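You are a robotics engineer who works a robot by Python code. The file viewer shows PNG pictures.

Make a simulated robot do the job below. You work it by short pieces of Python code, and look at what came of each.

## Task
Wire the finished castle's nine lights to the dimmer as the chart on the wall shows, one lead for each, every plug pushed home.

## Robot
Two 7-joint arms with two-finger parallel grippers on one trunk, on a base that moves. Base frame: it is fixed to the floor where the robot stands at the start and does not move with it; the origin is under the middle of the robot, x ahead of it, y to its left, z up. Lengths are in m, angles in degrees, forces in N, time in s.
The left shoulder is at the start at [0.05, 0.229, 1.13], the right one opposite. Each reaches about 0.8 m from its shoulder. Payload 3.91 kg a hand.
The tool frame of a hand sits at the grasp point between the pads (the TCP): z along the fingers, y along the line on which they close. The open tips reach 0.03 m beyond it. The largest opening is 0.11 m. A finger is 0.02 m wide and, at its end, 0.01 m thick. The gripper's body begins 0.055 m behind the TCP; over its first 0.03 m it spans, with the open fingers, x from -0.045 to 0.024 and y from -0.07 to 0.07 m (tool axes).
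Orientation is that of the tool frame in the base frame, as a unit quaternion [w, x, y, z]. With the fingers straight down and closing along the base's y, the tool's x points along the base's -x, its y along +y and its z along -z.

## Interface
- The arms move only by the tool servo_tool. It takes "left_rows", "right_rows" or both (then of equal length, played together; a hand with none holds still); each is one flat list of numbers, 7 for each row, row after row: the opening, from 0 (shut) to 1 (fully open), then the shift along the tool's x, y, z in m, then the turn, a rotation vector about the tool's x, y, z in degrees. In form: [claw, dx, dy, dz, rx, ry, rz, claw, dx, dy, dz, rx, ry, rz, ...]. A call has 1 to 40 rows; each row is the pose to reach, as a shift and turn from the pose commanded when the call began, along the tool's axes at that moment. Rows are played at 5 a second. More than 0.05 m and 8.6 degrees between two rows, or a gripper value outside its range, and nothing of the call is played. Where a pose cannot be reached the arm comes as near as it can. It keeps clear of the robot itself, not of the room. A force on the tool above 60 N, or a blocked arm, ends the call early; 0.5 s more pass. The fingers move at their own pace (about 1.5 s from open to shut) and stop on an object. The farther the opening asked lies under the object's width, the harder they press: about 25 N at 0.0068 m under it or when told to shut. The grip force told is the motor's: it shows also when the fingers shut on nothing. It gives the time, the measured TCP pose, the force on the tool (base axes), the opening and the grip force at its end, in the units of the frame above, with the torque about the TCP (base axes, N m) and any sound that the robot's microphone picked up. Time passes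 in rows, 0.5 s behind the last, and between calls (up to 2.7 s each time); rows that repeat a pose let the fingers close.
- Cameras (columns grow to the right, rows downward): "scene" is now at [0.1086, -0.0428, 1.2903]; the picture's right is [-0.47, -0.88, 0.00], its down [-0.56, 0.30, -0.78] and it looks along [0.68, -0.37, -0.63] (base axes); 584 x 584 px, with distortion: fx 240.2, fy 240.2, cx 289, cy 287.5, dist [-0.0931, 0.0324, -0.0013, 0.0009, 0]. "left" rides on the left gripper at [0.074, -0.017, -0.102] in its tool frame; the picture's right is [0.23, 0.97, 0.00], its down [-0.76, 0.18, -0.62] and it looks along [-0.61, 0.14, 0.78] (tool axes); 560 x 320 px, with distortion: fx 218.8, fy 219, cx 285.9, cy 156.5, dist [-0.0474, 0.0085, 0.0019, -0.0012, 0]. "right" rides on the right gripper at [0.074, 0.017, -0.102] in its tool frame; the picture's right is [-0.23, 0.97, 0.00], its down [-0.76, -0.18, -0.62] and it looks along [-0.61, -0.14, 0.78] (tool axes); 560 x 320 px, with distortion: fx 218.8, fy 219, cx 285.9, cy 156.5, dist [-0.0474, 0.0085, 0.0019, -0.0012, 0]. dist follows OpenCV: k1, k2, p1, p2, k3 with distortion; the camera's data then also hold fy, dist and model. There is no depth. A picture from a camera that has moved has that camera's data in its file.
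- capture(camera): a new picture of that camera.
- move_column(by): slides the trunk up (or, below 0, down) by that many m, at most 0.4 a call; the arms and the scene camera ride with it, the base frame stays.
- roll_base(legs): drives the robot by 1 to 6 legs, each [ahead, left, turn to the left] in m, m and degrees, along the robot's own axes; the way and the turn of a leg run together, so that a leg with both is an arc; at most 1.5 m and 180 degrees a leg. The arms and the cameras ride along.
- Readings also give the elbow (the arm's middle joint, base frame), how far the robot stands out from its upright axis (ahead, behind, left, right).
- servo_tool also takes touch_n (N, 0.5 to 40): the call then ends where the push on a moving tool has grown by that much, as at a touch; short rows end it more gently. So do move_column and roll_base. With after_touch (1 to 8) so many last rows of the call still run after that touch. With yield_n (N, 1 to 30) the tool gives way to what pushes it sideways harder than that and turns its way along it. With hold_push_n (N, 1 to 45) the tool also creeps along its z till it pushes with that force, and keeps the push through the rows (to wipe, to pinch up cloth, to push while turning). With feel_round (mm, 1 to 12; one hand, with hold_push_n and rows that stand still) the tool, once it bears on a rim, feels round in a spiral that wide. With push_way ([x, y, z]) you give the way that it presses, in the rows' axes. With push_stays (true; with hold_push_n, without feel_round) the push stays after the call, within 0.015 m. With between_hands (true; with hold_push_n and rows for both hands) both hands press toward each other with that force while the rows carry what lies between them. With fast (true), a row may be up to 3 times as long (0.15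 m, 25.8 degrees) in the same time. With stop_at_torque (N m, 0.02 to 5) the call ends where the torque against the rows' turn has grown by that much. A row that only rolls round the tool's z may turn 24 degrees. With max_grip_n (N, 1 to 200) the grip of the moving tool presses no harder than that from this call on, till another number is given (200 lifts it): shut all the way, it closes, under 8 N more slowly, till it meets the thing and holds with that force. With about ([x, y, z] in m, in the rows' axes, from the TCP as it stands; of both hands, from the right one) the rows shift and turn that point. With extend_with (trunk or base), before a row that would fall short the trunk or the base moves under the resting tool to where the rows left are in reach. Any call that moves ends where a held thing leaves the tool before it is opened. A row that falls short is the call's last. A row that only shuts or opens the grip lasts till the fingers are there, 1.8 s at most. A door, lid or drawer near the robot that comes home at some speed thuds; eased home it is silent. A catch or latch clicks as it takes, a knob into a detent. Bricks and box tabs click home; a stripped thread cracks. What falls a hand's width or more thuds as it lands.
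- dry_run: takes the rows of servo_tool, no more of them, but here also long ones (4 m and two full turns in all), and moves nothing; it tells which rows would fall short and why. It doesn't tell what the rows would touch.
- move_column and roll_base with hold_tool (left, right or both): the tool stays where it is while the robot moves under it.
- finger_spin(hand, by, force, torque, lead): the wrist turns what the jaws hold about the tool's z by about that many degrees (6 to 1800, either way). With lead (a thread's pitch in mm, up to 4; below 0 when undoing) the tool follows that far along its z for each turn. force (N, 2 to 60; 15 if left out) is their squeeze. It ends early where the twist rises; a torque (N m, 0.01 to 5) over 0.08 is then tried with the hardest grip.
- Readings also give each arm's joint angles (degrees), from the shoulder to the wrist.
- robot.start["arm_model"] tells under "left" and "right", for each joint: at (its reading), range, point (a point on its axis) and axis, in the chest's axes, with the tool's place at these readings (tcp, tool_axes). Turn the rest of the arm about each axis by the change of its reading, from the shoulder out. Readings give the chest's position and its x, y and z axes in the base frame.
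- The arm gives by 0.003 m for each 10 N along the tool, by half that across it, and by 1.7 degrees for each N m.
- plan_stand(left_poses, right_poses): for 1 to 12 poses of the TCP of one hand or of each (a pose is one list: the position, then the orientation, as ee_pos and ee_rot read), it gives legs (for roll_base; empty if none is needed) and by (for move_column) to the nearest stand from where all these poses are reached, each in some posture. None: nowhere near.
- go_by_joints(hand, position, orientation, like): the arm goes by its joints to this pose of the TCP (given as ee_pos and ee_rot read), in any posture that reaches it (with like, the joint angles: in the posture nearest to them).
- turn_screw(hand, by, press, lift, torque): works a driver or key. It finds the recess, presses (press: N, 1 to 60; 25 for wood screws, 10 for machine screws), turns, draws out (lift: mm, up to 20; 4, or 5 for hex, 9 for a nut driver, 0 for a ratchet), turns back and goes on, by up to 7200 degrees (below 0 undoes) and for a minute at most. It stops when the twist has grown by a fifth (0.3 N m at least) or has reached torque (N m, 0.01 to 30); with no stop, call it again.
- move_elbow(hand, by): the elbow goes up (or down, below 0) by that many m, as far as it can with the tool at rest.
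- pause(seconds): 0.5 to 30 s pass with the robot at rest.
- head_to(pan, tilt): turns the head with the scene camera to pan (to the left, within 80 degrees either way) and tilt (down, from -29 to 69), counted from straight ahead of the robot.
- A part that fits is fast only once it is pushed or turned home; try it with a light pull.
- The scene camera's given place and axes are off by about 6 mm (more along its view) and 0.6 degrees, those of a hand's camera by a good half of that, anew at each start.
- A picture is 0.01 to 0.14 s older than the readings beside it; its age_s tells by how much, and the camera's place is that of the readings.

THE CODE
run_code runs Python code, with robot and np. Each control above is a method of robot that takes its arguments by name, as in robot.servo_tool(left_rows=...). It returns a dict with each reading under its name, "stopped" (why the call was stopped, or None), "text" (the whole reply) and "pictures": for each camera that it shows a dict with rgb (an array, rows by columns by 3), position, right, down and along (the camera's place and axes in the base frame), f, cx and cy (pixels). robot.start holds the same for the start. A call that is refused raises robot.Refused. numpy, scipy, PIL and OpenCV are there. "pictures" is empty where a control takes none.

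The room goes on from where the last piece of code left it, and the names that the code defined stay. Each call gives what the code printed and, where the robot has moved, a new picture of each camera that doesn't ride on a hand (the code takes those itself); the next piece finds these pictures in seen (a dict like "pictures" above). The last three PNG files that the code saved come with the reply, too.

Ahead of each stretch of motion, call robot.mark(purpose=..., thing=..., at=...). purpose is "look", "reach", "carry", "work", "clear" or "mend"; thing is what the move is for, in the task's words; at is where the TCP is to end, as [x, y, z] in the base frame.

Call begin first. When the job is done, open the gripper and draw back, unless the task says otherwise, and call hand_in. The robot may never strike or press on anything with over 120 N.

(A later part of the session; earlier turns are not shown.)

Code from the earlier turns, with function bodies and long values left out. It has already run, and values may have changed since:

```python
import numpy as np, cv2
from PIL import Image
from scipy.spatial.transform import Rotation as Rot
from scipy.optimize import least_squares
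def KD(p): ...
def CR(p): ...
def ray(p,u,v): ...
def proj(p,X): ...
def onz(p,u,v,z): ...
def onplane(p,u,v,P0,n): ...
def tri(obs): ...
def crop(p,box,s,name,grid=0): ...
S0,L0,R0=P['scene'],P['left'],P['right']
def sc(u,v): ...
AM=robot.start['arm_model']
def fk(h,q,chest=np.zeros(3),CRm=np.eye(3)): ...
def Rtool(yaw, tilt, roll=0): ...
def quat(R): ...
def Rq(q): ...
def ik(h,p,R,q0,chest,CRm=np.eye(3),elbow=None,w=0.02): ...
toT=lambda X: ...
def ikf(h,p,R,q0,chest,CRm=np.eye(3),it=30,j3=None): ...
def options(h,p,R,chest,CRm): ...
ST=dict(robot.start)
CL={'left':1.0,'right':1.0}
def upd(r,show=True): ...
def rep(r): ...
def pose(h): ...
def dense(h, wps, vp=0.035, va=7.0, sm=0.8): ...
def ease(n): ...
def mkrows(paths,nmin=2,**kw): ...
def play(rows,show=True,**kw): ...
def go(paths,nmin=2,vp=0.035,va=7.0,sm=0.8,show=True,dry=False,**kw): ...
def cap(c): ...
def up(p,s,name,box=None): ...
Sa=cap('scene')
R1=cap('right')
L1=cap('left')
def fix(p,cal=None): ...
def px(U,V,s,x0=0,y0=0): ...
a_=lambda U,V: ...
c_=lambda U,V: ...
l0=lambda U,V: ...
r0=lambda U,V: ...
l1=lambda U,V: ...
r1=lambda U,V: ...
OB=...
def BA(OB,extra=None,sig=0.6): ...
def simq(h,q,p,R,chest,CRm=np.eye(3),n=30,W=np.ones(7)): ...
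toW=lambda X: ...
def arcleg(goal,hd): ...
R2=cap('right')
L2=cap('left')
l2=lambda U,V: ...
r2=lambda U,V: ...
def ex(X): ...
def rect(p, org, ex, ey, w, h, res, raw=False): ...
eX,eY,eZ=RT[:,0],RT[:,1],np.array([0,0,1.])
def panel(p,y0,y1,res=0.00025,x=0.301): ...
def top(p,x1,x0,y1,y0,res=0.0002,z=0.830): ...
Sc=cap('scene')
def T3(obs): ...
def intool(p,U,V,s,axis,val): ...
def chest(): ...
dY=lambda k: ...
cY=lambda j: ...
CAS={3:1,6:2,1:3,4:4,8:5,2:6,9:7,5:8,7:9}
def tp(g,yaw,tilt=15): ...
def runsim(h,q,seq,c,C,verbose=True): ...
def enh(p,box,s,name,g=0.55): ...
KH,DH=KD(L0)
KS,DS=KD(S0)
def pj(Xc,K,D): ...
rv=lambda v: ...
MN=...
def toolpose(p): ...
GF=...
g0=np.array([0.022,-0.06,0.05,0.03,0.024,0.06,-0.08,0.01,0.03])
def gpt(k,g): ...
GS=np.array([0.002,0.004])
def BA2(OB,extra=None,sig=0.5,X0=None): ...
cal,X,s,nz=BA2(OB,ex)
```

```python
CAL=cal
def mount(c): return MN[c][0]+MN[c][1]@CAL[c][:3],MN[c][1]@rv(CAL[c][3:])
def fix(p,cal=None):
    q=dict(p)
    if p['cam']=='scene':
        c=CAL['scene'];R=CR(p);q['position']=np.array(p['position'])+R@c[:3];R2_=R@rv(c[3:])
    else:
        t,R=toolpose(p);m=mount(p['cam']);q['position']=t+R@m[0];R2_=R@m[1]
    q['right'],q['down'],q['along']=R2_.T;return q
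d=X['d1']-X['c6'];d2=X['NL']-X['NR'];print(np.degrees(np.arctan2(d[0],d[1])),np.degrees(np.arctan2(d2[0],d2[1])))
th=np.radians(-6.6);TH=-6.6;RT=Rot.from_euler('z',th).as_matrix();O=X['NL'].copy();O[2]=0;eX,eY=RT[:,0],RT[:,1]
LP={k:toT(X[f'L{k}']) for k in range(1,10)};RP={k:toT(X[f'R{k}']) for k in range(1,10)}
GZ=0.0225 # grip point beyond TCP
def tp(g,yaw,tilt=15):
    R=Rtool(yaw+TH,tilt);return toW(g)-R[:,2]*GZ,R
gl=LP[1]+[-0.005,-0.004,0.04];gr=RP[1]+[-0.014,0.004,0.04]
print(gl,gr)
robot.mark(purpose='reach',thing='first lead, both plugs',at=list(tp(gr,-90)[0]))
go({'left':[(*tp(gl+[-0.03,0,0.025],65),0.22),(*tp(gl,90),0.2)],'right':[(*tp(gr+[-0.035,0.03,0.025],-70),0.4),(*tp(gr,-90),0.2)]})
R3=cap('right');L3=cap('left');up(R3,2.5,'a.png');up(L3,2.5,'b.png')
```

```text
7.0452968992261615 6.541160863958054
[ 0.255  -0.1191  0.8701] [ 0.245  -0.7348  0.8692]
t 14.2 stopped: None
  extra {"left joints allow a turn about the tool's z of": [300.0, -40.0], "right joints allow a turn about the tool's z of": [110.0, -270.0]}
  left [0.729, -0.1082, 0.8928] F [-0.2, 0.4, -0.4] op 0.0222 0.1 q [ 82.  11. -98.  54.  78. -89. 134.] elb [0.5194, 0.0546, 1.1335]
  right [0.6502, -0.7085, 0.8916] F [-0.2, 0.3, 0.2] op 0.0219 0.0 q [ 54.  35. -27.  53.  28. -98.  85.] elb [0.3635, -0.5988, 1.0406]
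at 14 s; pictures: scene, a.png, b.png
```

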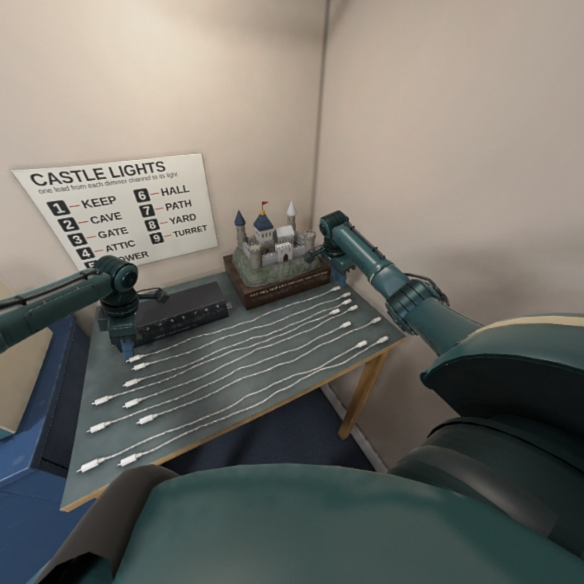

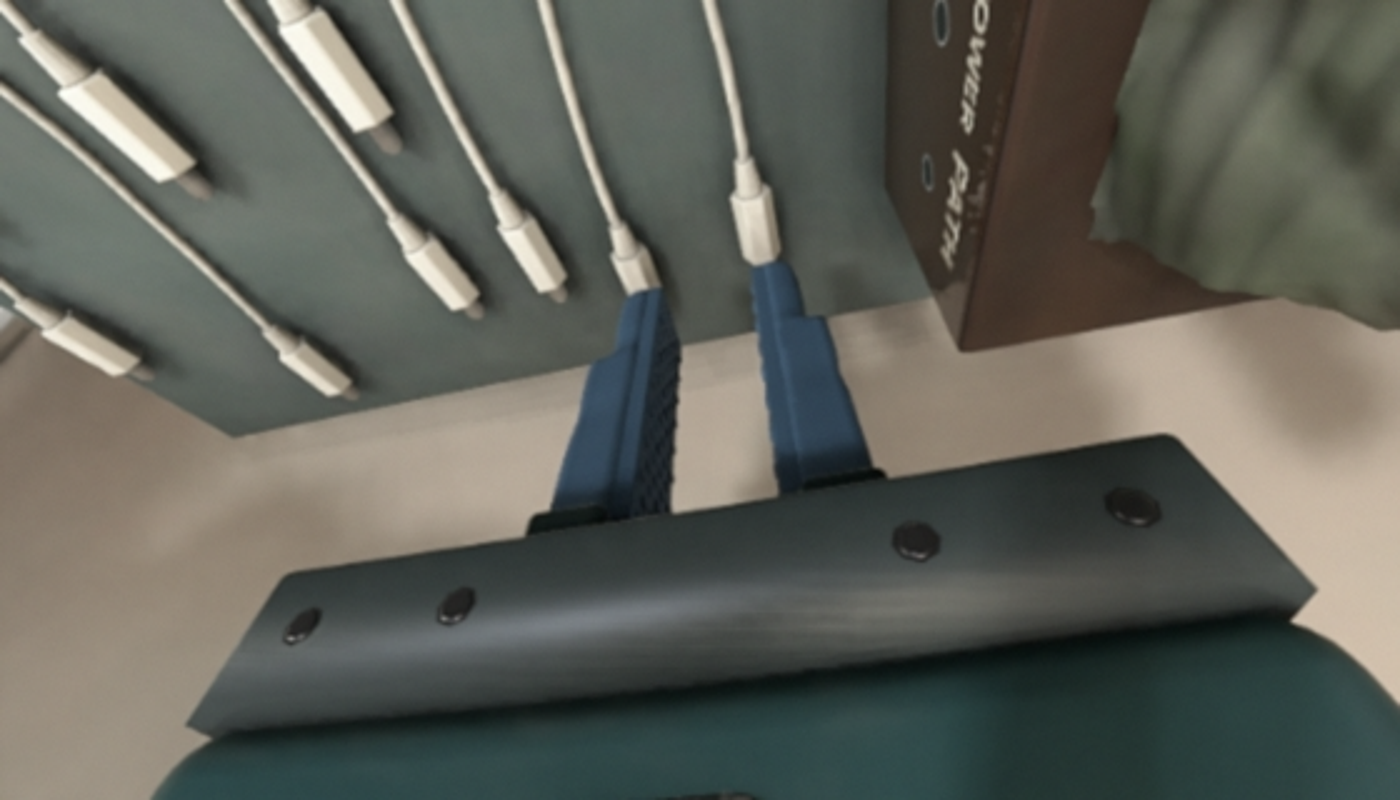

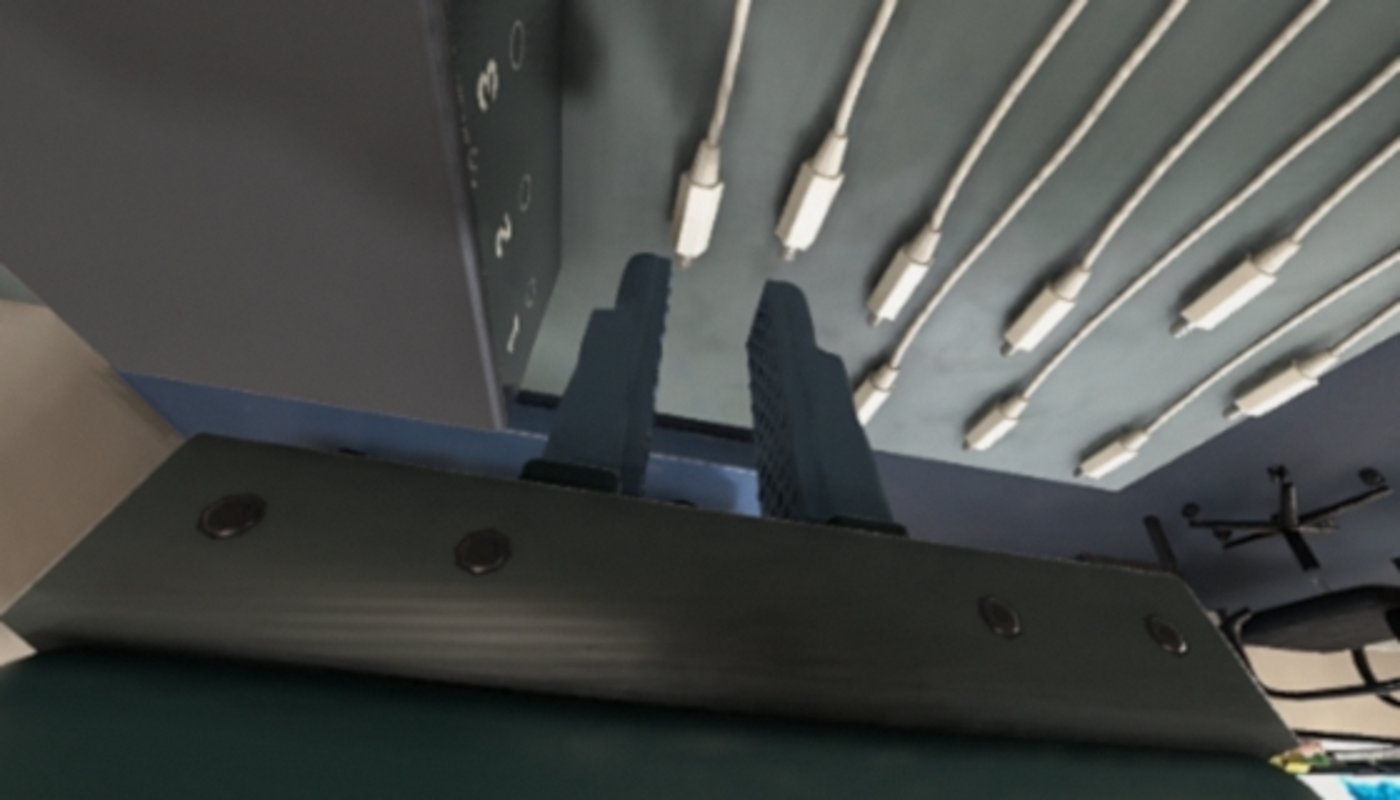

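```python
from scipy.spatial import ConvexHull
from scipy.optimize import minimize
PG=dict(L=0.025,r=0.006,bl=0.011,b0=0.0043,b1=0.003,pl=0.009,pr=0.002)
def plugparts(c,a,roll=0,G=None):
    # c: body centre, a: axis towards the pin
    G=G or PG;a=a/np.linalg.norm(a);s=np.cross([0,0,1.],a);s/=np.linalg.norm(s);u=np.cross(a,s)
    def ring(x,r,n,ph=0): t=ph+np.arange(n)*2*np.pi/n;return c+a*x+r*(np.outer(np.cos(t),s)+np.outer(np.sin(t),u))
    h=G['L']/2
    return [np.r_[ring(h,G['r'],6,roll),ring(-h,G['r'],6,roll)],np.r_[ring(-h,G['b0'],12),ring(-h-G['bl'],G['b1'],12)],np.r_[ring(h,G['pr'],10),ring(h+G['pl']-0.001,G['pr'],10),ring(h+G['pl'],0.001,6)]]
def pjq(q,Xw): return pj((np.atleast_2d(Xw)-q['position'])@np.array([q['right'],q['down'],q['along']]).T,*KD(q))
def sdist(uv,pts):
    E=ConvexHull(uv).equations;return (pts@E[:,:2].T+E[:,2]).max(1)
def fitplug(p,c0,a0,roll=0,free='xy',G=None,q=None):
    q=q or fix(p);I=p['rgb'].astype(float).mean(2)
    c=np.array(c0,float);x=np.zeros(4)
    def mk(x):
        a=rv([0,0,x[2]*0.05 if 'w' in free else 0])@a0;return c+np.array([x[0],x[1],0])*0.001,a
    for it,(bl,mg) in enumerate(((2.0,9),(0.6,4),(0.5,3))):
        cc,a=mk(x);pp=[pjq(q,v) for v in plugparts(cc,a,roll,G)[:2]];al=np.vstack(pp)
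        lo=np.maximum(np.floor(al.min(0)-mg),0).astype(int);hi=np.minimum(np.ceil(al.max(0)+mg),[I.shape[1]-1,I.shape[0]-1]).astype(int)
        U,V=np.meshgrid(np.arange(lo[0],hi[0]+1),np.arange(lo[1],hi[1]+1));pts=np.c_[U.ravel(),V.ravel()]
        sd=np.minimum(sdist(pp[0],pts),sdist(pp[1],pts));k=sd<mg;pts=pts[k];sd=sd[k];v=I[pts[:,1],pts[:,0]]
        fg=np.percentile(v[sd<0],80 if it==0 else 35);bg=np.percentile(v[sd>1.5],50)
        w=np.clip((v-bg)/(fg-bg),0,1)
        def f(x):
            cc,a=mk(x);pp=[pjq(q,v) for v in plugparts(cc,a,roll,G)[:2]]
            sd=np.minimum(sdist(pp[0],pts),sdist(pp[1],pts));return np.r_[1/(1+np.exp(sd/bl))-w,x*1e-3]
        s=least_squares(f,x,diff_step=None,loss='soft_l1',f_scale=0.25);x=s.x
    cc,a=mk(x);return cc,a,np.sqrt(np.mean(s.fun**2))
def overlay(p,polys,box,s,q=None,dots=(),g=1.0):
    q=q or fix(p);im=(255*(p['rgb']/255.)**g).astype('u1');im=np.array(Image.fromarray(im).crop(box).resize(((box[2]-box[0])*s,(box[3]-box[1])*s),Image.BICUBIC))
    T=lambda uv:(uv+0.5-box[:2])*s-0.5
    for v in polys:
        uv=pjq(q,v);uv=T(uv[ConvexHull(uv).vertices]);cv2.polylines(im,[np.round(uv*16).astype(np.int32)],True,(255,0,0),1,cv2.LINE_AA,4)
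    for d_ in dots: cv2.drawMarker(im,tuple(int(round(z)) for z in T(pjq(q,d_)[0])),(0,255,0),cv2.MARKER_CROSS,9,1)
    return im
ZP=0.8295
for p,PP,sg,ks,nm,box in((R3,RP,-1,range(1,9),'a.png',(0,0,340,170)),(L3,LP,1,range(1,10),'b.png',(240,30,560,200))):
    pol=[]
    for k in ks:
        c0=toW([*PP[k][:2],ZP]);cc,a,e=fitplug(p,c0,sg*eY,free='xyw');print(k,toT(cc),(toT(cc)-PP[k])[:2]*1000,np.degrees(np.arctan2(a@eX,sg*a@eY)).round(1),round(e,3));pol+=plugparts(cc,a)
    Image.fromarray(overlay(p,pol,box,5)).save(nm)
```

```text
1 [ 0.2593 -0.7399  0.8295] [ 0.3254 -1.0971] -0.8 0.213
2 [ 0.2181 -0.741   0.8295] [0.6831 8.9836] 0.7 0.376
3 [ 0.1902 -0.7327  0.8295] [ 0.4803 -0.7804] -0.0 0.204
4 [ 0.172  -0.6708  0.8295] [ 0.9724 -2.088 ] -0.6 0.121
5 [ 0.1586 -0.7315  0.8295] [ 0.8912 -2.1645] 1.1 0.223
6 [ 0.1129 -0.6682  0.8295] [-1.2155 -0.5434] 1.2 0.268
7 [ 0.085  -0.7592  0.8295] [-1.4428  0.4735] -2.6 0.253
Traceback (most recent call last):
  File "code21", line 42, in <module>
    c0=toW([*PP[k][:2],ZP]);cc,a,e=fitplug(p,c0,sg*eY,free='xyw');print(k,toT(cc),(toT(cc)-PP[k])[:2]*1000,np.degrees(np.arctan2(a@eX,sg*a@eY)).round(1),round(e,3));pol+=plugparts(cc,a)
                                   ~~~~~~~^^^^^^^^^^^^^^^^^^^^^^^
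  File "code21", line 24, in fitplug
    fg=np.percentile(v[sd<0],80 if it==0 else 35);bg=np.percentile(v[sd>1.5],50)
IndexError: index -1 is out of bounds for axis 0 with size 0
at 14 s; pictures: none, as the robot has not moved
```

```python
def softsil(q,parts,pts,bl=0.5):
    sd=np.min([sdist(pjq(q,v),pts) for v in parts],0);return sd
def fitdims(p,c0,a,roll=0):
    q=fix(p);I=p['rgb'].astype(float).mean(2)
    def mk(x):
        G=dict(PG);G.update(L=x[2]/1000,r=x[3]/1000,bl=x[4]/1000,b0=x[5]/1000,b1=x[6]/1000);return c0+np.array([x[0],x[1],0])/1000,G
    x=np.array([0,0,25,6,11,4.3,3.]);al=np.vstack([pjq(q,v) for v in plugparts(c0,a,roll)])
    lo=np.maximum(al.min(0)-6,0).astype(int);hi=(al.max(0)+6).astype(int);U,V=np.meshgrid(np.arange(lo[0],hi[0]),np.arange(lo[1],hi[1]));pts=np.c_[U.ravel(),V.ravel()]
    sd=softsil(q,plugparts(c0,a,roll)[:2],pts);pts=pts[sd<3.5];sd=sd[sd<3.5];v=I[pts[:,1],pts[:,0]]
    fg=np.percentile(v[sd<0],30);bg=np.percentile(v[sd>1.5],50);w=np.clip((v-bg)/(fg-bg),0,1)
    def f(x):
        c,G=mk(x);return 1/(1+np.exp(softsil(q,plugparts(c,a,roll,G)[:2],pts)/0.45))-w
    s=least_squares(f,x,loss='soft_l1',f_scale=0.25);return s.x,np.sqrt(np.mean(s.fun**2))
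pol=[]
for p,PP,sg,ks in((R3,RP,-1,(3,4,5,6)),(L3,LP,1,(1,2,3,5,7))):
    for k in ks:
        cc,a,e=fitplug(p,toW([*PP[k][:2],ZP]),sg*eY)
        print(k,toT(cc),*fitdims(p,cc,a),fitdims(p,cc,a,np.pi/6)[1])
up(R3,8,'a.png',(0,0,160,100));up(L3,8,'b.png',(250,40,410,140))
```

```text
3 [ 0.1902 -0.7327  0.8295] [-0.0838 -0.3935 22.271   6.0486 16.517   4.1086  1.2968] 0.11640722053967613 0.12058895325347914
4 [ 0.172  -0.6709  0.8295] [-0.0909 -0.5045 23.4743  6.0605 61.9346  3.6531  0.    ] 0.09018310256223513 0.08758791066240658
5 [ 0.1586 -0.7314  0.8295] [-0.2887 -0.9036 22.0641  5.8512 17.3123  3.9999  1.034 ] 0.13125987100410683 0.12591746388681396
6 [ 0.1128 -0.6683  0.8295] [ 0.6206 -0.5188 23.8233  5.3705 13.3749  3.1736  2.0731] 0.1415945317929186 0.14220519668435658
1 [ 0.2597 -0.1107  0.8295] [-0.389  -1.6144 25.1053  4.9824  9.2722  3.4922  2.9038] 0.18493782259781513 0.1651593802410206
2 [ 0.2286 -0.1228  0.8295] [-0.0017 -0.9154 24.1248  5.9384 22.497   4.2102 -0.    ] 0.19674181575939836 0.2053845557211174
3 [ 0.1896 -0.1013  0.8295] [ 0.5433  3.3219 29.7985  6.3822 14.8518  4.6228  1.9192] 0.21191482617508278 0.20533439085026584
5 [ 0.1352 -0.1003  0.8295] [ 0.2127 -0.9625 21.5032  5.937  13.1333  3.9102  2.0467] 0.23134055534326325 0.23544536063415625
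7 [ 0.0831 -0.1273  0.8295] [ 0.9918 -2.0222 23.207   5.0734 11.4024  2.8287  1.6439] 0.22664437165291748 0.20237880622692353
at 14 s; pictures: a.png, b.png
```

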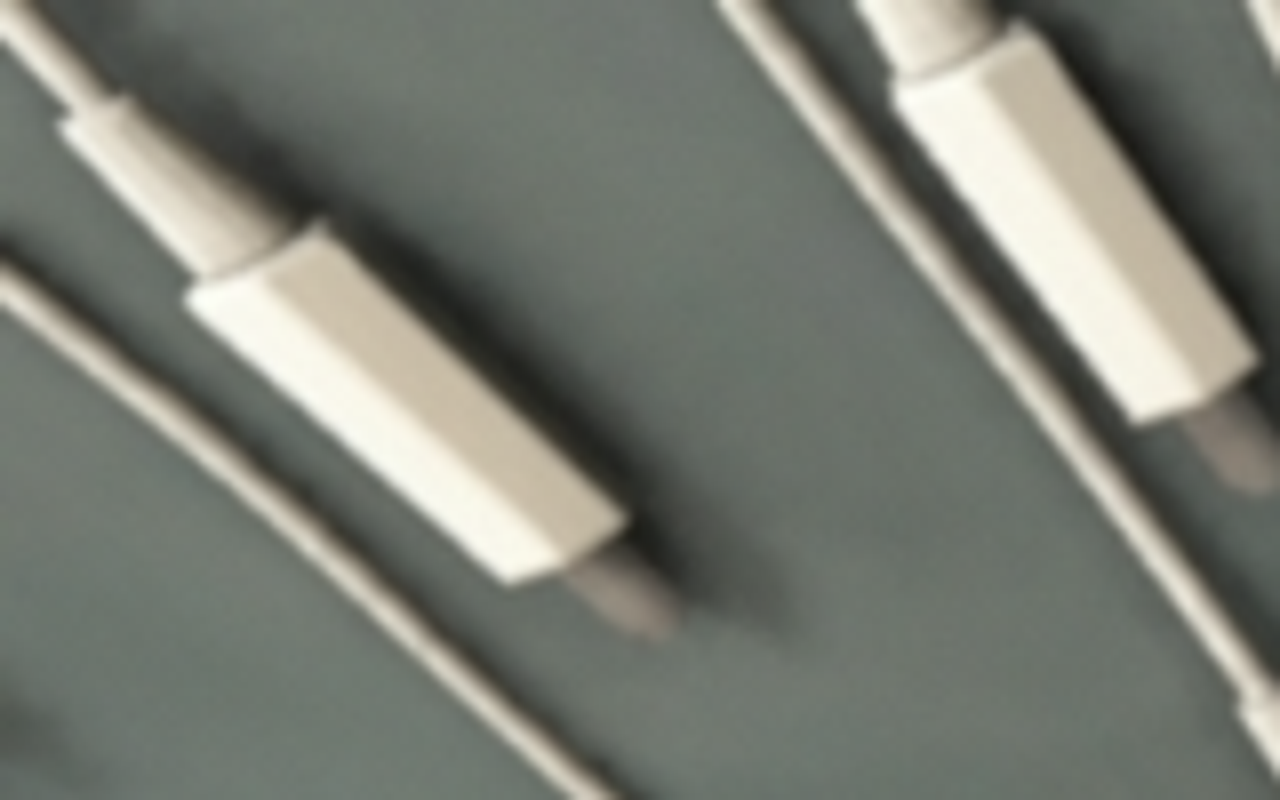

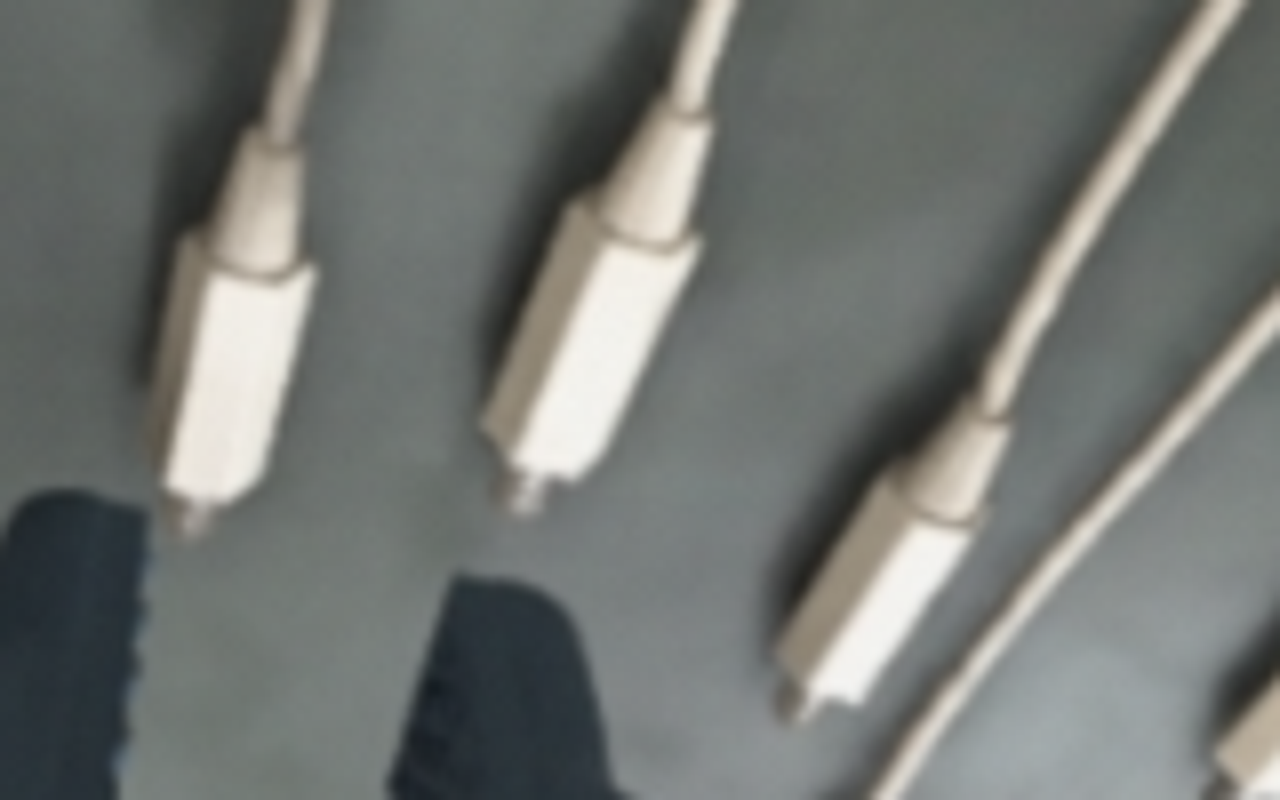

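```python
q=fix(R3)
for nm,pts in dict(R6=[(186,296),(266,281),(322,224),(510,585),(562,566),(633,520),(678,637),(95,108)],R4=[(892,92),(980,68),(1022,22),(1137,424),(1207,402),(1262,360),(1262,492),None]).items():
    def model(x):
        c=toW([x[0],x[1],ZP]);a=-eY;L,r,pl,bl=x[2:6];out=[]
        for sx in(-1,1):
            for ph in (120,60,0): out.append(c+a*sx*L/2+r*(np.cos(np.radians(ph))*eX+np.sin(np.radians(ph))*eZ))
        return np.array(out+[c+a*(L/2+pl),c-a*(L/2+bl)])
    k=[i for i,v in enumerate(pts) if v];uv=np.array([px(*pts[i],8) for i in k])
    s=least_squares(lambda x:(pjq(q,model(x))[k]-uv).ravel(),[*RP[int(nm[1])][:2],0.024,0.006,0.009,0.011]);print(nm,s.x,s.fun.round(1))
```

```text
R6 [ 0.1153 -0.6683  0.0233  0.0059  0.0097  0.0102] [ 0.1  0.5 -1.9 -0.5  0.8  1.2  0.2 -0.4  0.9 -0.3 -0.3 -0.1  0.2 -0.2  0.3 -0.3]
R4 [ 0.1724 -0.671   0.0237  0.0057  0.0091  0.011 ] [-0.2  0.2 -2.  -0.   1.   0.7  0.6 -0.2 -0.  -0.  -0.3  0.   1.2 -0.9]
at 14 s; pictures: none, as the robot has not moved
```

```python
PG.update(L=0.0235,r=0.0058,bl=0.0102,b0=0.0041,b1=0.0026,pl=0.0095,pr=0.002)
def feat(p): 
    I=p['rgb'].astype(float);return I[...,0]+1.5*cv2.GaussianBlur(I[...,0]-0.5*I[...,1]-0.5*I[...,2],(0,0),0.7)
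def fitplug(p,c0,a0,roll=0,free='xy',G=None,q=None):
    q=q or fix(p);I=feat(p)
    c=np.array(c0,float);x=np.zeros(3)
    def mk(x):
        a=rv([0,0,x[2]*0.05 if 'w' in free else 0])@a0;return c+np.array([x[0],x[1],0])*0.001,a
    for it,(bl,mg) in enumerate(((1.5,7),(0.6,3.5),(0.45,3))):
        cc,a=mk(x);pp=[pjq(q,v) for v in plugparts(cc,a,roll,G)[:2]];al=np.vstack(pp)
        lo=np.maximum(np.floor(al.min(0)-mg),0).astype(int);hi=np.minimum(np.ceil(al.max(0)+mg),[I.shape[1]-1,I.shape[0]-1]).astype(int)
        U,V=np.meshgrid(np.arange(lo[0],hi[0]+1),np.arange(lo[1],hi[1]+1));pts=np.c_[U.ravel(),V.ravel()]
        sd=np.minimum(sdist(pp[0],pts),sdist(pp[1],pts));k=sd<mg;pts=pts[k];sd=sd[k];v=I[pts[:,1],pts[:,0]]
        fg=np.percentile(v[sd<0],60 if it==0 else 25);bg=np.percentile(v[sd>1.5],65)
        w=np.clip((v-bg)/(fg-bg),0,1)
        def f(x):
            cc,a=mk(x);pp=[pjq(q,v) for v in plugparts(cc,a,roll,G)[:2]]
            sd=np.minimum(sdist(pp[0],pts),sdist(pp[1],pts));return np.r_[1/(1+np.exp(np.clip(sd/bl,-30,30)))-w,x*1e-3]
        s=least_squares(f,x,loss='soft_l1',f_scale=0.25);x=s.x
    cc,a=mk(x);return cc,a,np.sqrt(np.mean(s.fun**2))
for n in list(OB):
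    if len(n)==2 and n[0] in 'LR' and n[1].isdigit():
        sg=1 if n[0]=='L' else -1;new=[]
        lst=[o[0] for o in OB[n]]+([L3] if n in 'L1 L2 L3 L5 L6 L7 L8 L9' else [])+([R3] if n in 'R1 R3 R4 R5 R6 R7 R9' else [])
        for i,p in enumerate(lst):
            if p['cam']=='scene': new.append(OB[n][i]);continue
            if p is R1 and n in('R3','L1','L2'): continue
            cc,a,e=fitplug(p,np.r_[X[n][:2],ZP],sg*eY);uv=pjq(fix(p),cc)[0];new.append((p,*uv))
        OB[n]=new
l3=lambda U,V:(L3,*px(U,V,2.5)); r3=lambda U,V:(R3,*px(U,V,2.5))
OB['d3'].append(l3(517,45));OB['d2'].append(l3(525,191));OB['d1'].append(l3(531,293));OB['NL'].append(l3(1118,491));OB['NR'].append(r3(233,437));OB['casRt'].append(r3(962,351));OB['dimLt'].append(l3(503,429))
OB['c9']=[r2(625,363),r3(928,173)];OB['c8']=[r2(664,344),r3(941,20)]
cal,X,s,nz=BA2(OB,ex);CAL=cal
for k,v in X.items():print(k,toT(v),np.round([np.abs(pjq(fix(p),v)[0]-(u,w)).max() for p,u,w in OB[k]],1))
```

```text
rms 0.9052835217443609 g [ 0.0228 -0.0675  0.0453  0.0249  0.0221  0.0543 -0.0774  0.0092  0.0252] drift [-0.0003  0.0012 -0.0015]
{'scene': (array([ 2.1097, -0.4602, -5.0167]), array([-0.0158,  0.5346, -0.599 ])), 'left': (array([ 0.8949,  2.6697, 10.3476]), array([ 0.1077, -0.0777,  0.2057])), 'right': (array([-0.6841,  1.3924,  3.9935]), array([-0.2353,  0.3921,  0.3941]))}
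sd [0.265  0.7359 0.7731 1.8265 1.7392 1.2775 0.2549 0.7387 0.774  1.8189 1.6007 1.1179] [0.1434 1.1071]
NL [0.0014 0.0016 0.8211] [0.6 0.5 2.  1.7 1.7]
NR [-0.0009 -0.7953  0.8203] [0.6 0.4 0.5 1.5 1.1]
FL [ 0.5385 -0.0014  0.8214] [0.  0.1 0.6 0.5]
dimLb [ 0.3039 -0.079   0.8234] [0.2 0.6 0.6 0.3 0.5]
dimRb [ 0.3054 -0.3773  0.8221] [0.5 0.2 0.3]
dimRt [ 0.3032 -0.3764  0.8885] [0.2 0.3 0.2]
dimLt [ 0.3022 -0.0785  0.8905] [0.9 0.6 1.1 0.9 1.8]
casLb [ 0.3027 -0.4339  0.8237] [0.8 0.9 0.4 0.6]
casRt [ 0.301  -0.7411  0.8904] [0.3 0.7 0.8 0.3 0.9]
L1 [ 0.2605 -0.1148  0.8305] [0.6 0.4 0.3 0.5 0.8 1.5]
L2 [ 0.2295 -0.1259  0.8303] [0.4 0.2 0.1 0.5 0.7 1.5]
L3 [ 0.1912 -0.1059  0.8302] [0.1 0.2 0.2 0.7 0.5 1.5]
L4 [ 0.1732 -0.0439  0.8302] [0.3 0.1 0.1 0.7 0.5]
L5 [ 0.1376 -0.1045  0.8299] [0.3 0.1 0.2 1.5]
L6 [ 0.1128 -0.0409  0.8301] [0.5 0.1 0.1 0.8 0.5 0.8 1.2]
L7 [ 0.0864 -0.1311  0.83  ] [0.1 0.4 0.3 1.4]
L8 [ 0.0453 -0.0344  0.8302] [0.4 0.2 0.1 1.2 1.4]
L9 [ 0.0228 -0.0972  0.8299] [0.5 0.5 0.3 0.7 1.1]
R9 [ 0.0201 -0.7241  0.8299] [0.7 0.4 0.5 1.4 1.2]
R8 [ 0.036  -0.6605  0.83  ] [0.1 1.2]
R7 [ 0.0864 -0.7571  0.8306] [0.6 8.1 1.2 1. ]
R6 [ 0.1133 -0.6676  0.8298] [0.4 0.1 0.2 0.5 0.8 1.5]
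R5 [ 0.158  -0.7309  0.8297] [0.6 0.5 0.3 0.5 0.9]
R4 [ 0.1715 -0.6704  0.8296] [0.5 0.3 0.2 0.9 1.4]
d9 [ 0.302  -0.352   0.8618] [0.9 0.4]
d8 [ 0.303  -0.3217  0.8613] [0.9 0.4]
d5 [ 0.3001 -0.2277  0.8625] [0.7 0.4]
d4 [ 0.2997 -0.1968  0.863 ] [0.7 0.4]
d3 [ 0.3001 -0.1656  0.8631] [0.7 0.6 0.4 2.4]
d2 [ 0.3004 -0.1348  0.8627] [0.1 0.2 1.9]
d1 [ 0.3005 -0.1037  0.8629] [0.7 0.5 0.1 1.9]
c1 [ 0.3006 -0.4636  0.8618] [0.6 0.3]
c2 [ 0.3006 -0.4947  0.8616] [0.7 0.6]
c4 [ 0.2969 -0.5561  0.8639] [0.6 0.6]
c5 [ 0.297  -0.5866  0.8642] [0.6 0.8]
c6 [ 0.2981 -0.6179  0.8633] [0.5 0.6]
R3 [ 0.1898 -0.7317  0.8298] [0.4 0.2 0.3 0.8]
R2 [ 0.2179 -0.7502  0.8302] [0.5 0.6 0.3]
R1 [ 0.2591 -0.7393  0.8303] [0.7 0.6 0.4 0.7]
c9 [ 0.2989 -0.711   0.863 ] [0.5 1.2]
c8 [ 0.299  -0.6801  0.8629] [0.4 1.7]
at 14 s; pictures: none, as the robot has not moved
```

```python
ZP=0.8297;GZ=0.0232
LP={k:toT(X[f'L{k}']) for k in range(1,10)};RP={k:toT(X[f'R{k}']) for k in range(1,10)}
cl,_,e1=fitplug(L3,toW([*LP[1][:2],ZP]),eY);cr,_,e2=fitplug(R3,toW([*RP[1][:2],ZP]),-eY);print(toT(cl),toT(cr),e1,e2)
def sync(h,p):
    # take the hand's pose as the picture's averaged tool pose
    t,R=toolpose(p);ST[h+'_ee_pos']=list(t);ST[h+'_ee_rot']=quat(R)
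sync('left',L3);sync('right',R3)
gl=toT(cl)+[0,-0.0025,0];gr=toT(cr)+[0,0.0025,0]
robot.mark(purpose='reach',thing='first lead, both plugs',at=list(tp(gr,-90)[0]))
go({'left':[(*tp(gl+[0,0,0.018],90),0.2,0.02),(*tp(gl+[0,0,0.004],90),0.2,0.012)],'right':[(*tp(gr+[0,0,0.018],-90),0.2,0.02),(*tp(gr+[0,0,0.004],-90),0.2,0.012)]},sm=0.4)
def lin(h,dW,n,claw=None):
    p,R=pose(h);c=CL[h] if claw is None else claw
    return np.array([[c,*(np.array(dW)@R*(i+1)/n),0,0,0] for i in range(n)])
R4=cap('right');L4=cap('left');up(R4,2.5,'a.png');up(L4,2.5,'b.png')
r=play({h:lin(h,[0,0,-0.008],8) for h in('left','right')},touch_n=2)
print(r['text'][:300])
```

```text
[ 0.2602 -0.113   0.8297] [ 0.2594 -0.7404  0.8297] 0.17986138046227518 0.1276945704440754
t 15.5 stopped: None
  extra {"left joints allow a turn about the tool's z of": [300.0, -40.0], "right joints allow a turn about the tool's z of": [100.0, -260.0]}
  left [0.7371, -0.1075, 0.8542] F [-0.9, -0.5, 0.2] op 0.0222 0.1 q [ 78.   8. -98.  46.  76. -85. 131.] elb [0.5156, 0.0408, 1.1136]
  right [0.6627, -0.7133, 0.8553] F [0.5, -0.8, -1.0] op 0.0219 0.1 q [ 56.  31. -28.  41.  25. -90.  83.] elb [0.3796, -0.5823, 1.0435]
t 17.4 stopped: stopped in row 7 (left hand): the force on the tool changed by as much as was asked; the commanded pose now lies on the row's line, as far along as the tool got
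  extra {"left joints allow a turn about the tool's z of": [300.0, -40.0], "right joints allow a turn about the tool's z of": [100.0, -260.0], 'stopped in row 7 (left hand)': "the force on the tool changed by as much as was asked; the commanded pose now lies on the row's line, as far along as the tool got"}
  left [0.7362, -0.1084, 0.8519] F [-0.3, 0.0, 1.1] op 0.0222 0.1 q [ 78.   8. -98.  46.  76. -85. 131.] elb [0.5155, 0.0371, 1.1121]
  right [0.6636, -0.7129, 0.8525] F [-0.5, -0.1, 0.9] op 0.0218 0.1 q [ 56.  31. -28.  40.  25. -90.  83.] elb [0.3788, -0.5814, 1.0427]
clock: 17.4
left_ee_pos: [0.7362, -0.1084, 0.8519]
left_ee_rot: [0.098, -0.658, 0.742, 0.087]
left_ft_force: [-0.3, 0.0, 1.1]
left_torque: [-0.03, 0.02, -0.01]
left_opening: 0.0222
left_finger_force: 0.1
left_joint angles: [78.1, 7.5, -97.7, 46.4, 76.2, -84.9, 131.4]
left_elbow: [0.5155, 0.0371, 1.1
at 17 s; pictures: scene, a.png, b.png
```

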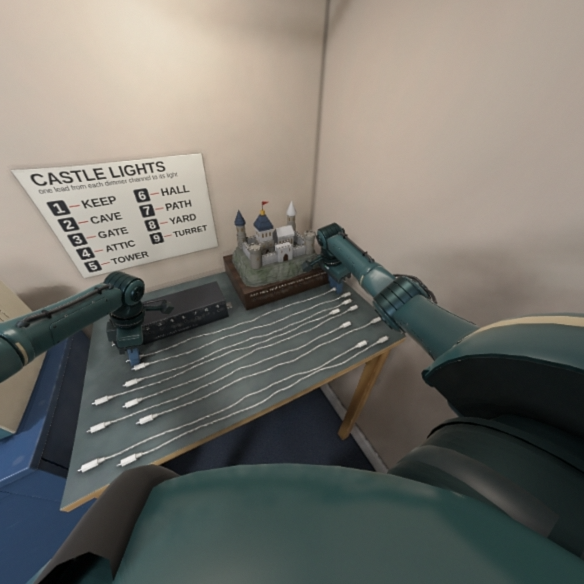

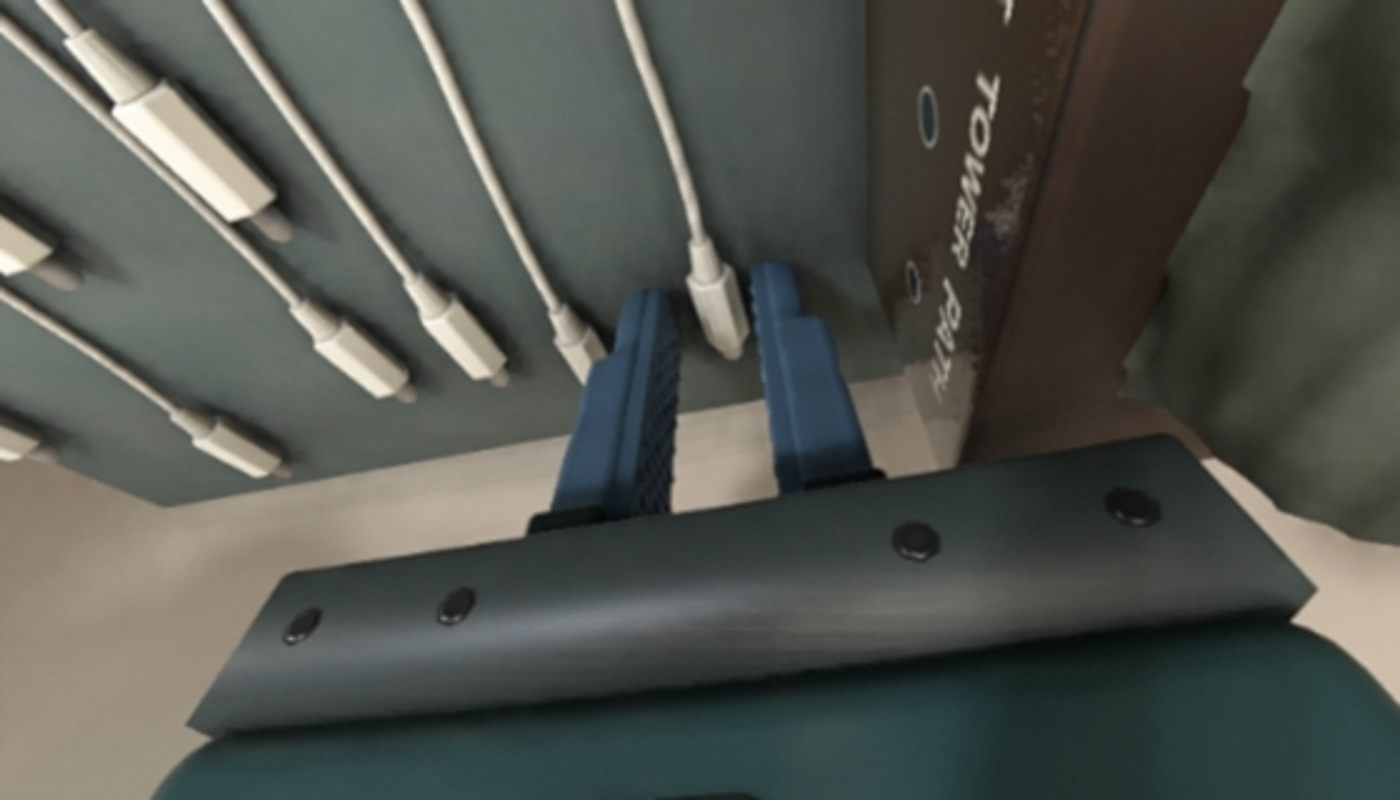

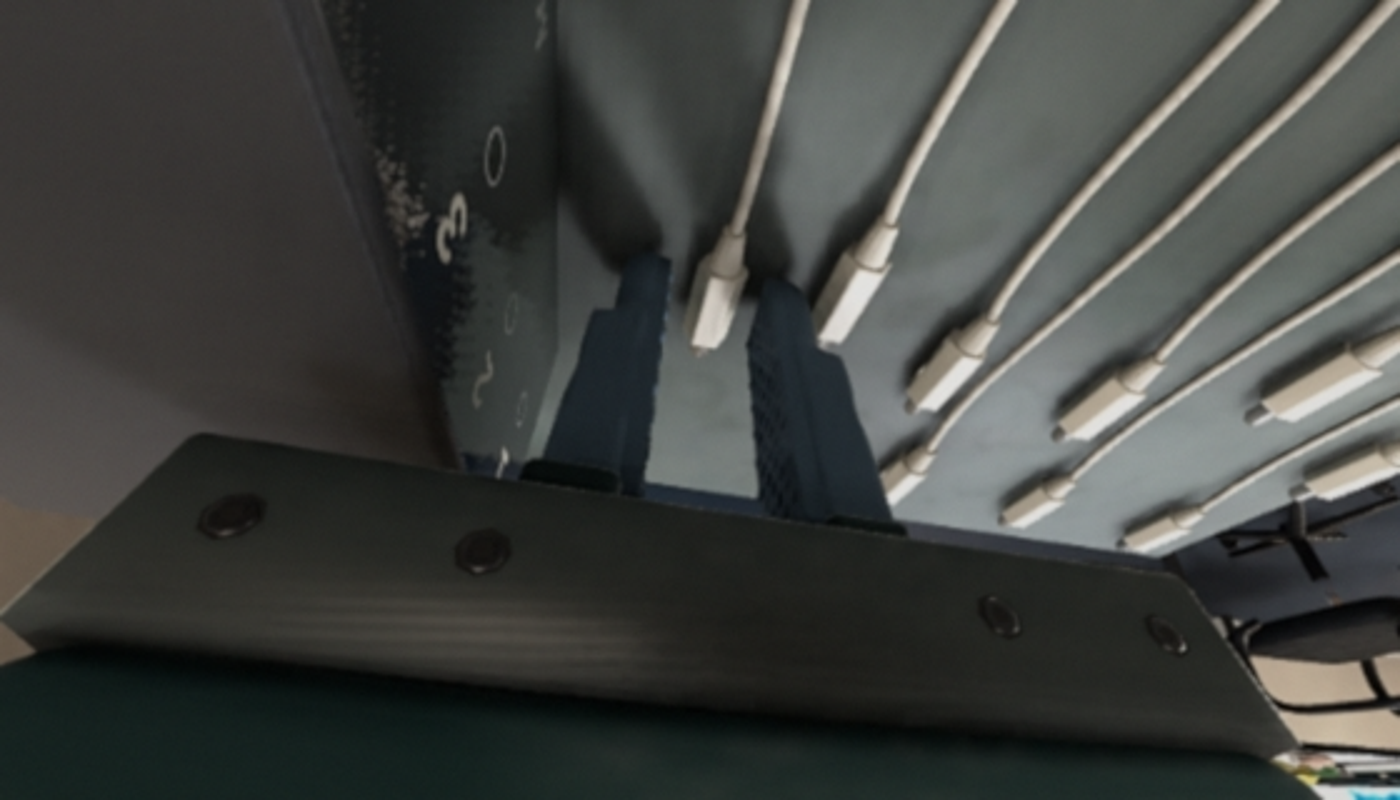

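```python
R5=cap('right');L5=cap('left')
print(toolpose(R5)[0],toolpose(L5)[0])
rows={h:lin(h,[0,0,0.0005],1,claw=0.0) for h in('left','right')}
rows={h:np.repeat(v,3,0) for h,v in rows.items()}
play(rows)
R6=cap('right');L6=cap('left')
def zoom(p,box=(245,80,325,160),s=8): return np.array(Image.fromarray(p['rgb']).crop(box).resize(((box[2]-box[0])*s,(box[3]-box[1])*s),Image.BICUBIC))
Image.fromarray(np.vstack([np.hstack([zoom(L5),zoom(R5)]),np.hstack([zoom(L6),zoom(R6)])])).save('a.png')
```

```text
[ 0.6639 -0.7143  0.8516] [ 0.7362 -0.1082  0.8525]
t 18.4 stopped: None
  extra {'left_mean force': [-0.06, 0.24, 0.2], 'right_mean force': [-0.29, -0.52, 0.31], "left joints allow a turn about the tool's z of": [300.0, -40.0], "right joints allow a turn about the tool's z of": [100.0, -260.0]}
  left [0.7362, -0.1084, 0.8519] F [-0.2, -0.5, -1.1] op 0.0108 24.7 q [ 78.   8. -98.  46.  76. -85. 131.] elb [0.5155, 0.0371, 1.1121]
  right [0.6636, -0.7127, 0.8526] F [0.2, -0.5, 0.8] op 0.0106 24.8 q [ 56.  31. -28.  41.  25. -90.  83.] elb [0.3809, -0.5842, 1.0396]
at 18 s; pictures: scene, a.png
```

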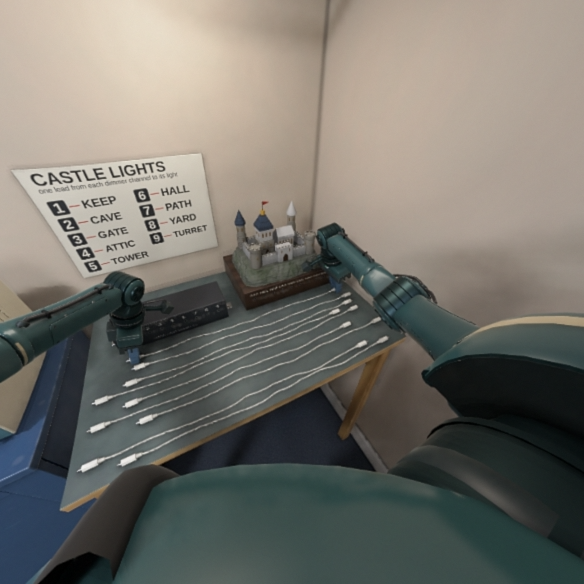

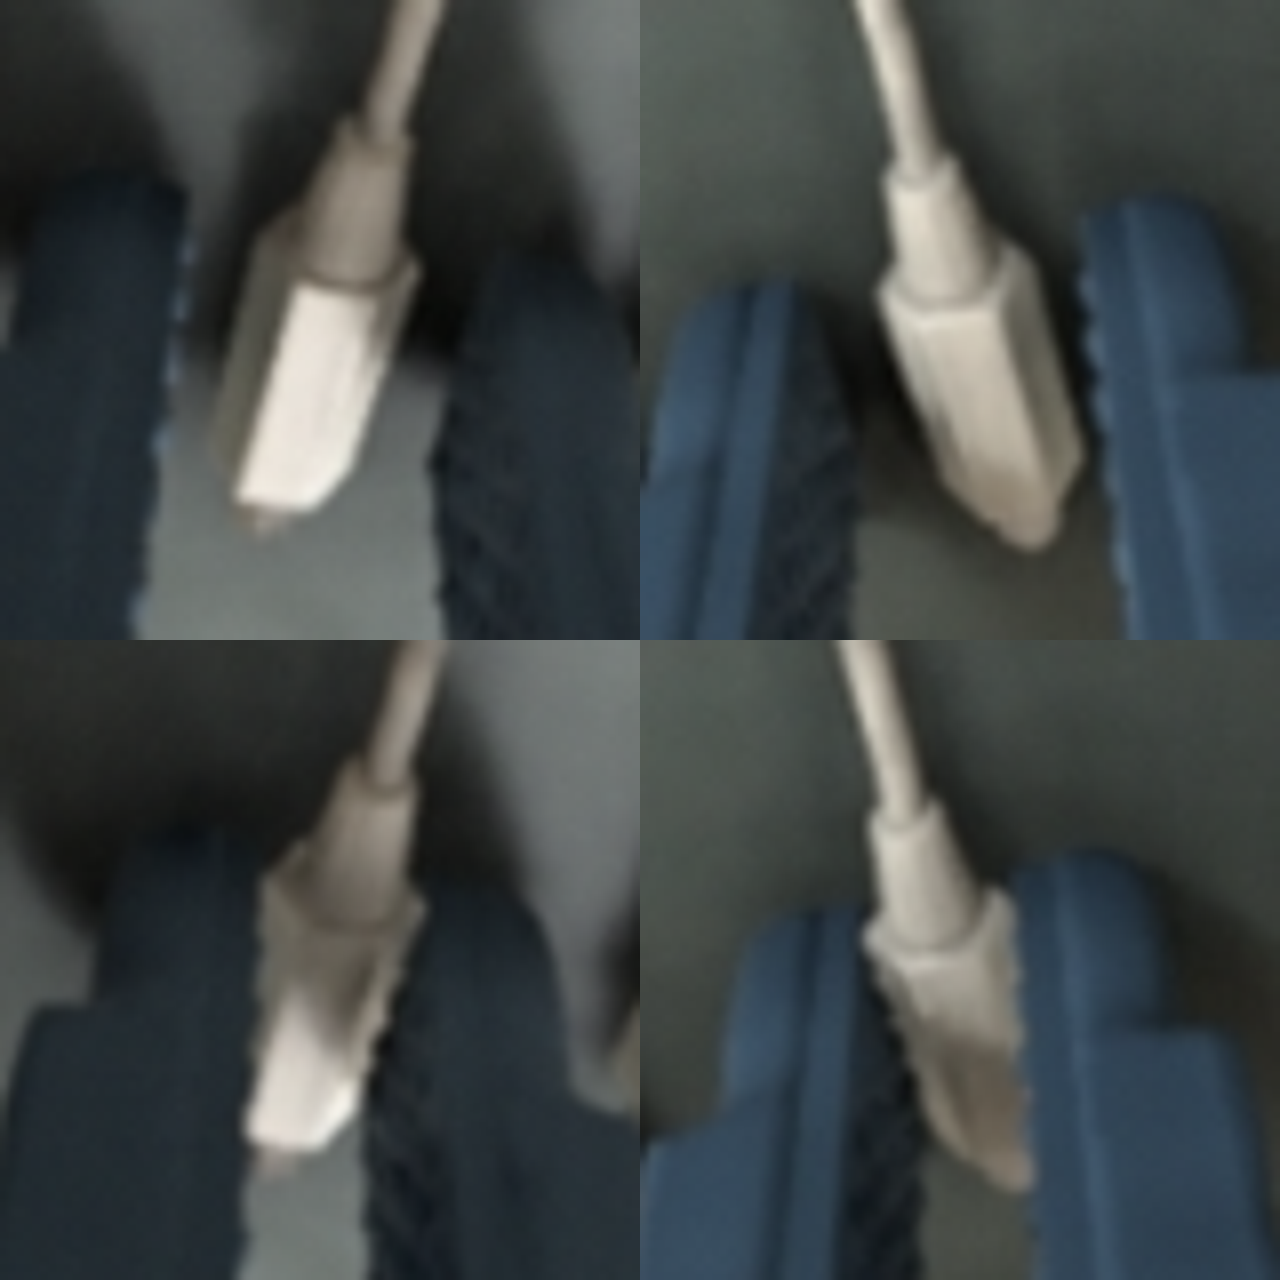

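```python
dY=lambda k:-0.1037-0.031*(k-1); cY=lambda j:-0.4632-0.031*(j-1)
XP=0.300;ZS=0.8627
def gnow(h): p,R=pose(h);return toT(p+R[:,2]*GZ)
def carry_paths(ch,so=0.018,lift=0.05):
    out={}
    for h,sg,y in(('left',1,dY(ch)),('right',-1,cY(CAS[ch]))):
        g=gnow(h);e=np.array([XP-0.0235-so,y,ZS])
        w1=g+[-0.004 if g[0]>0.24 else 0.002,0.06*(y-g[1]),0.028]
        xm=min(0.238,g[0]+0.6*(0.24-g[0]))
        w2=np.array([xm,g[1]+0.55*(y-g[1]),ZP+lift+0.008])
        w3=np.array([e[0]-0.018,y,ZS+0.016])
        out[h]=[(*tp(w1,sg*90),0,0.02),(*tp(w2,sg*50),0),(*tp(w3,sg*4),0),(*tp(e,0),0,0.014)]
    return out
def check(paths):
    c,C=chest()
    for h in paths:
        q=np.array(ST[h+'_joint angles']);rg=np.array(AM[h]['range']);mm=99;wall=9
        for w in paths[h]:
            q,el=simq(h,q,w[0],w[1],c,C,n=6);m=np.minimum(q-rg[:,0],rg[:,1]-q)
            if m.min()<mm: mm=m.min();j=m.argmin()+1
            wall=min(wall,toT(el)[:,1].min()+0.823-0.076)
        print(h,'margin j%d %.0f'%(j,mm),'wall %.3f'%wall if h=='right' else '',q.round())
    return wall
cp=carry_paths(5);check(cp)
robot.mark(purpose='carry',thing='lead for channel 5 and TOWER',at=list(cp['right'][-1][0]))
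go(cp)
R7=cap('right');L7=cap('left');up(R7,2.5,'a.png');up(L7,2.5,'b.png')
Image.fromarray(np.hstack([zoom(L7,(235,80,335,190),6),zoom(R7,(235,80,335,190),6)])).save('c.png')
```

```text
left margin j6 27  [  83.    9. -100.   66.   74.  -69.   61.]
right margin j6 19 wall 0.042 [ 46.  45. -31.  68.  52. -84.   5.]
t 22.4 stopped: None
  extra {"left joints allow a turn about the tool's z of": [230.0, -110.0], "right joints allow a turn about the tool's z of": [220.0, -180.0]}
  left [0.716, -0.21, 0.8852] F [-0.1, -0.1, 0.8] op 0.0108 25.3 q [ 82.  10. -98.  66.  73. -70.  61.] elb [0.5217, 0.0507, 1.134]
  right [0.6634, -0.6601, 0.8836] F [-0.3, 0.4, 0.2] op 0.0106 24.5 q [ 45.  44. -30.  69.  51. -84.   5.] elb [0.3133, -0.6292, 1.0305]
at 22 s; pictures: scene, a.png, b.png, c.png
```

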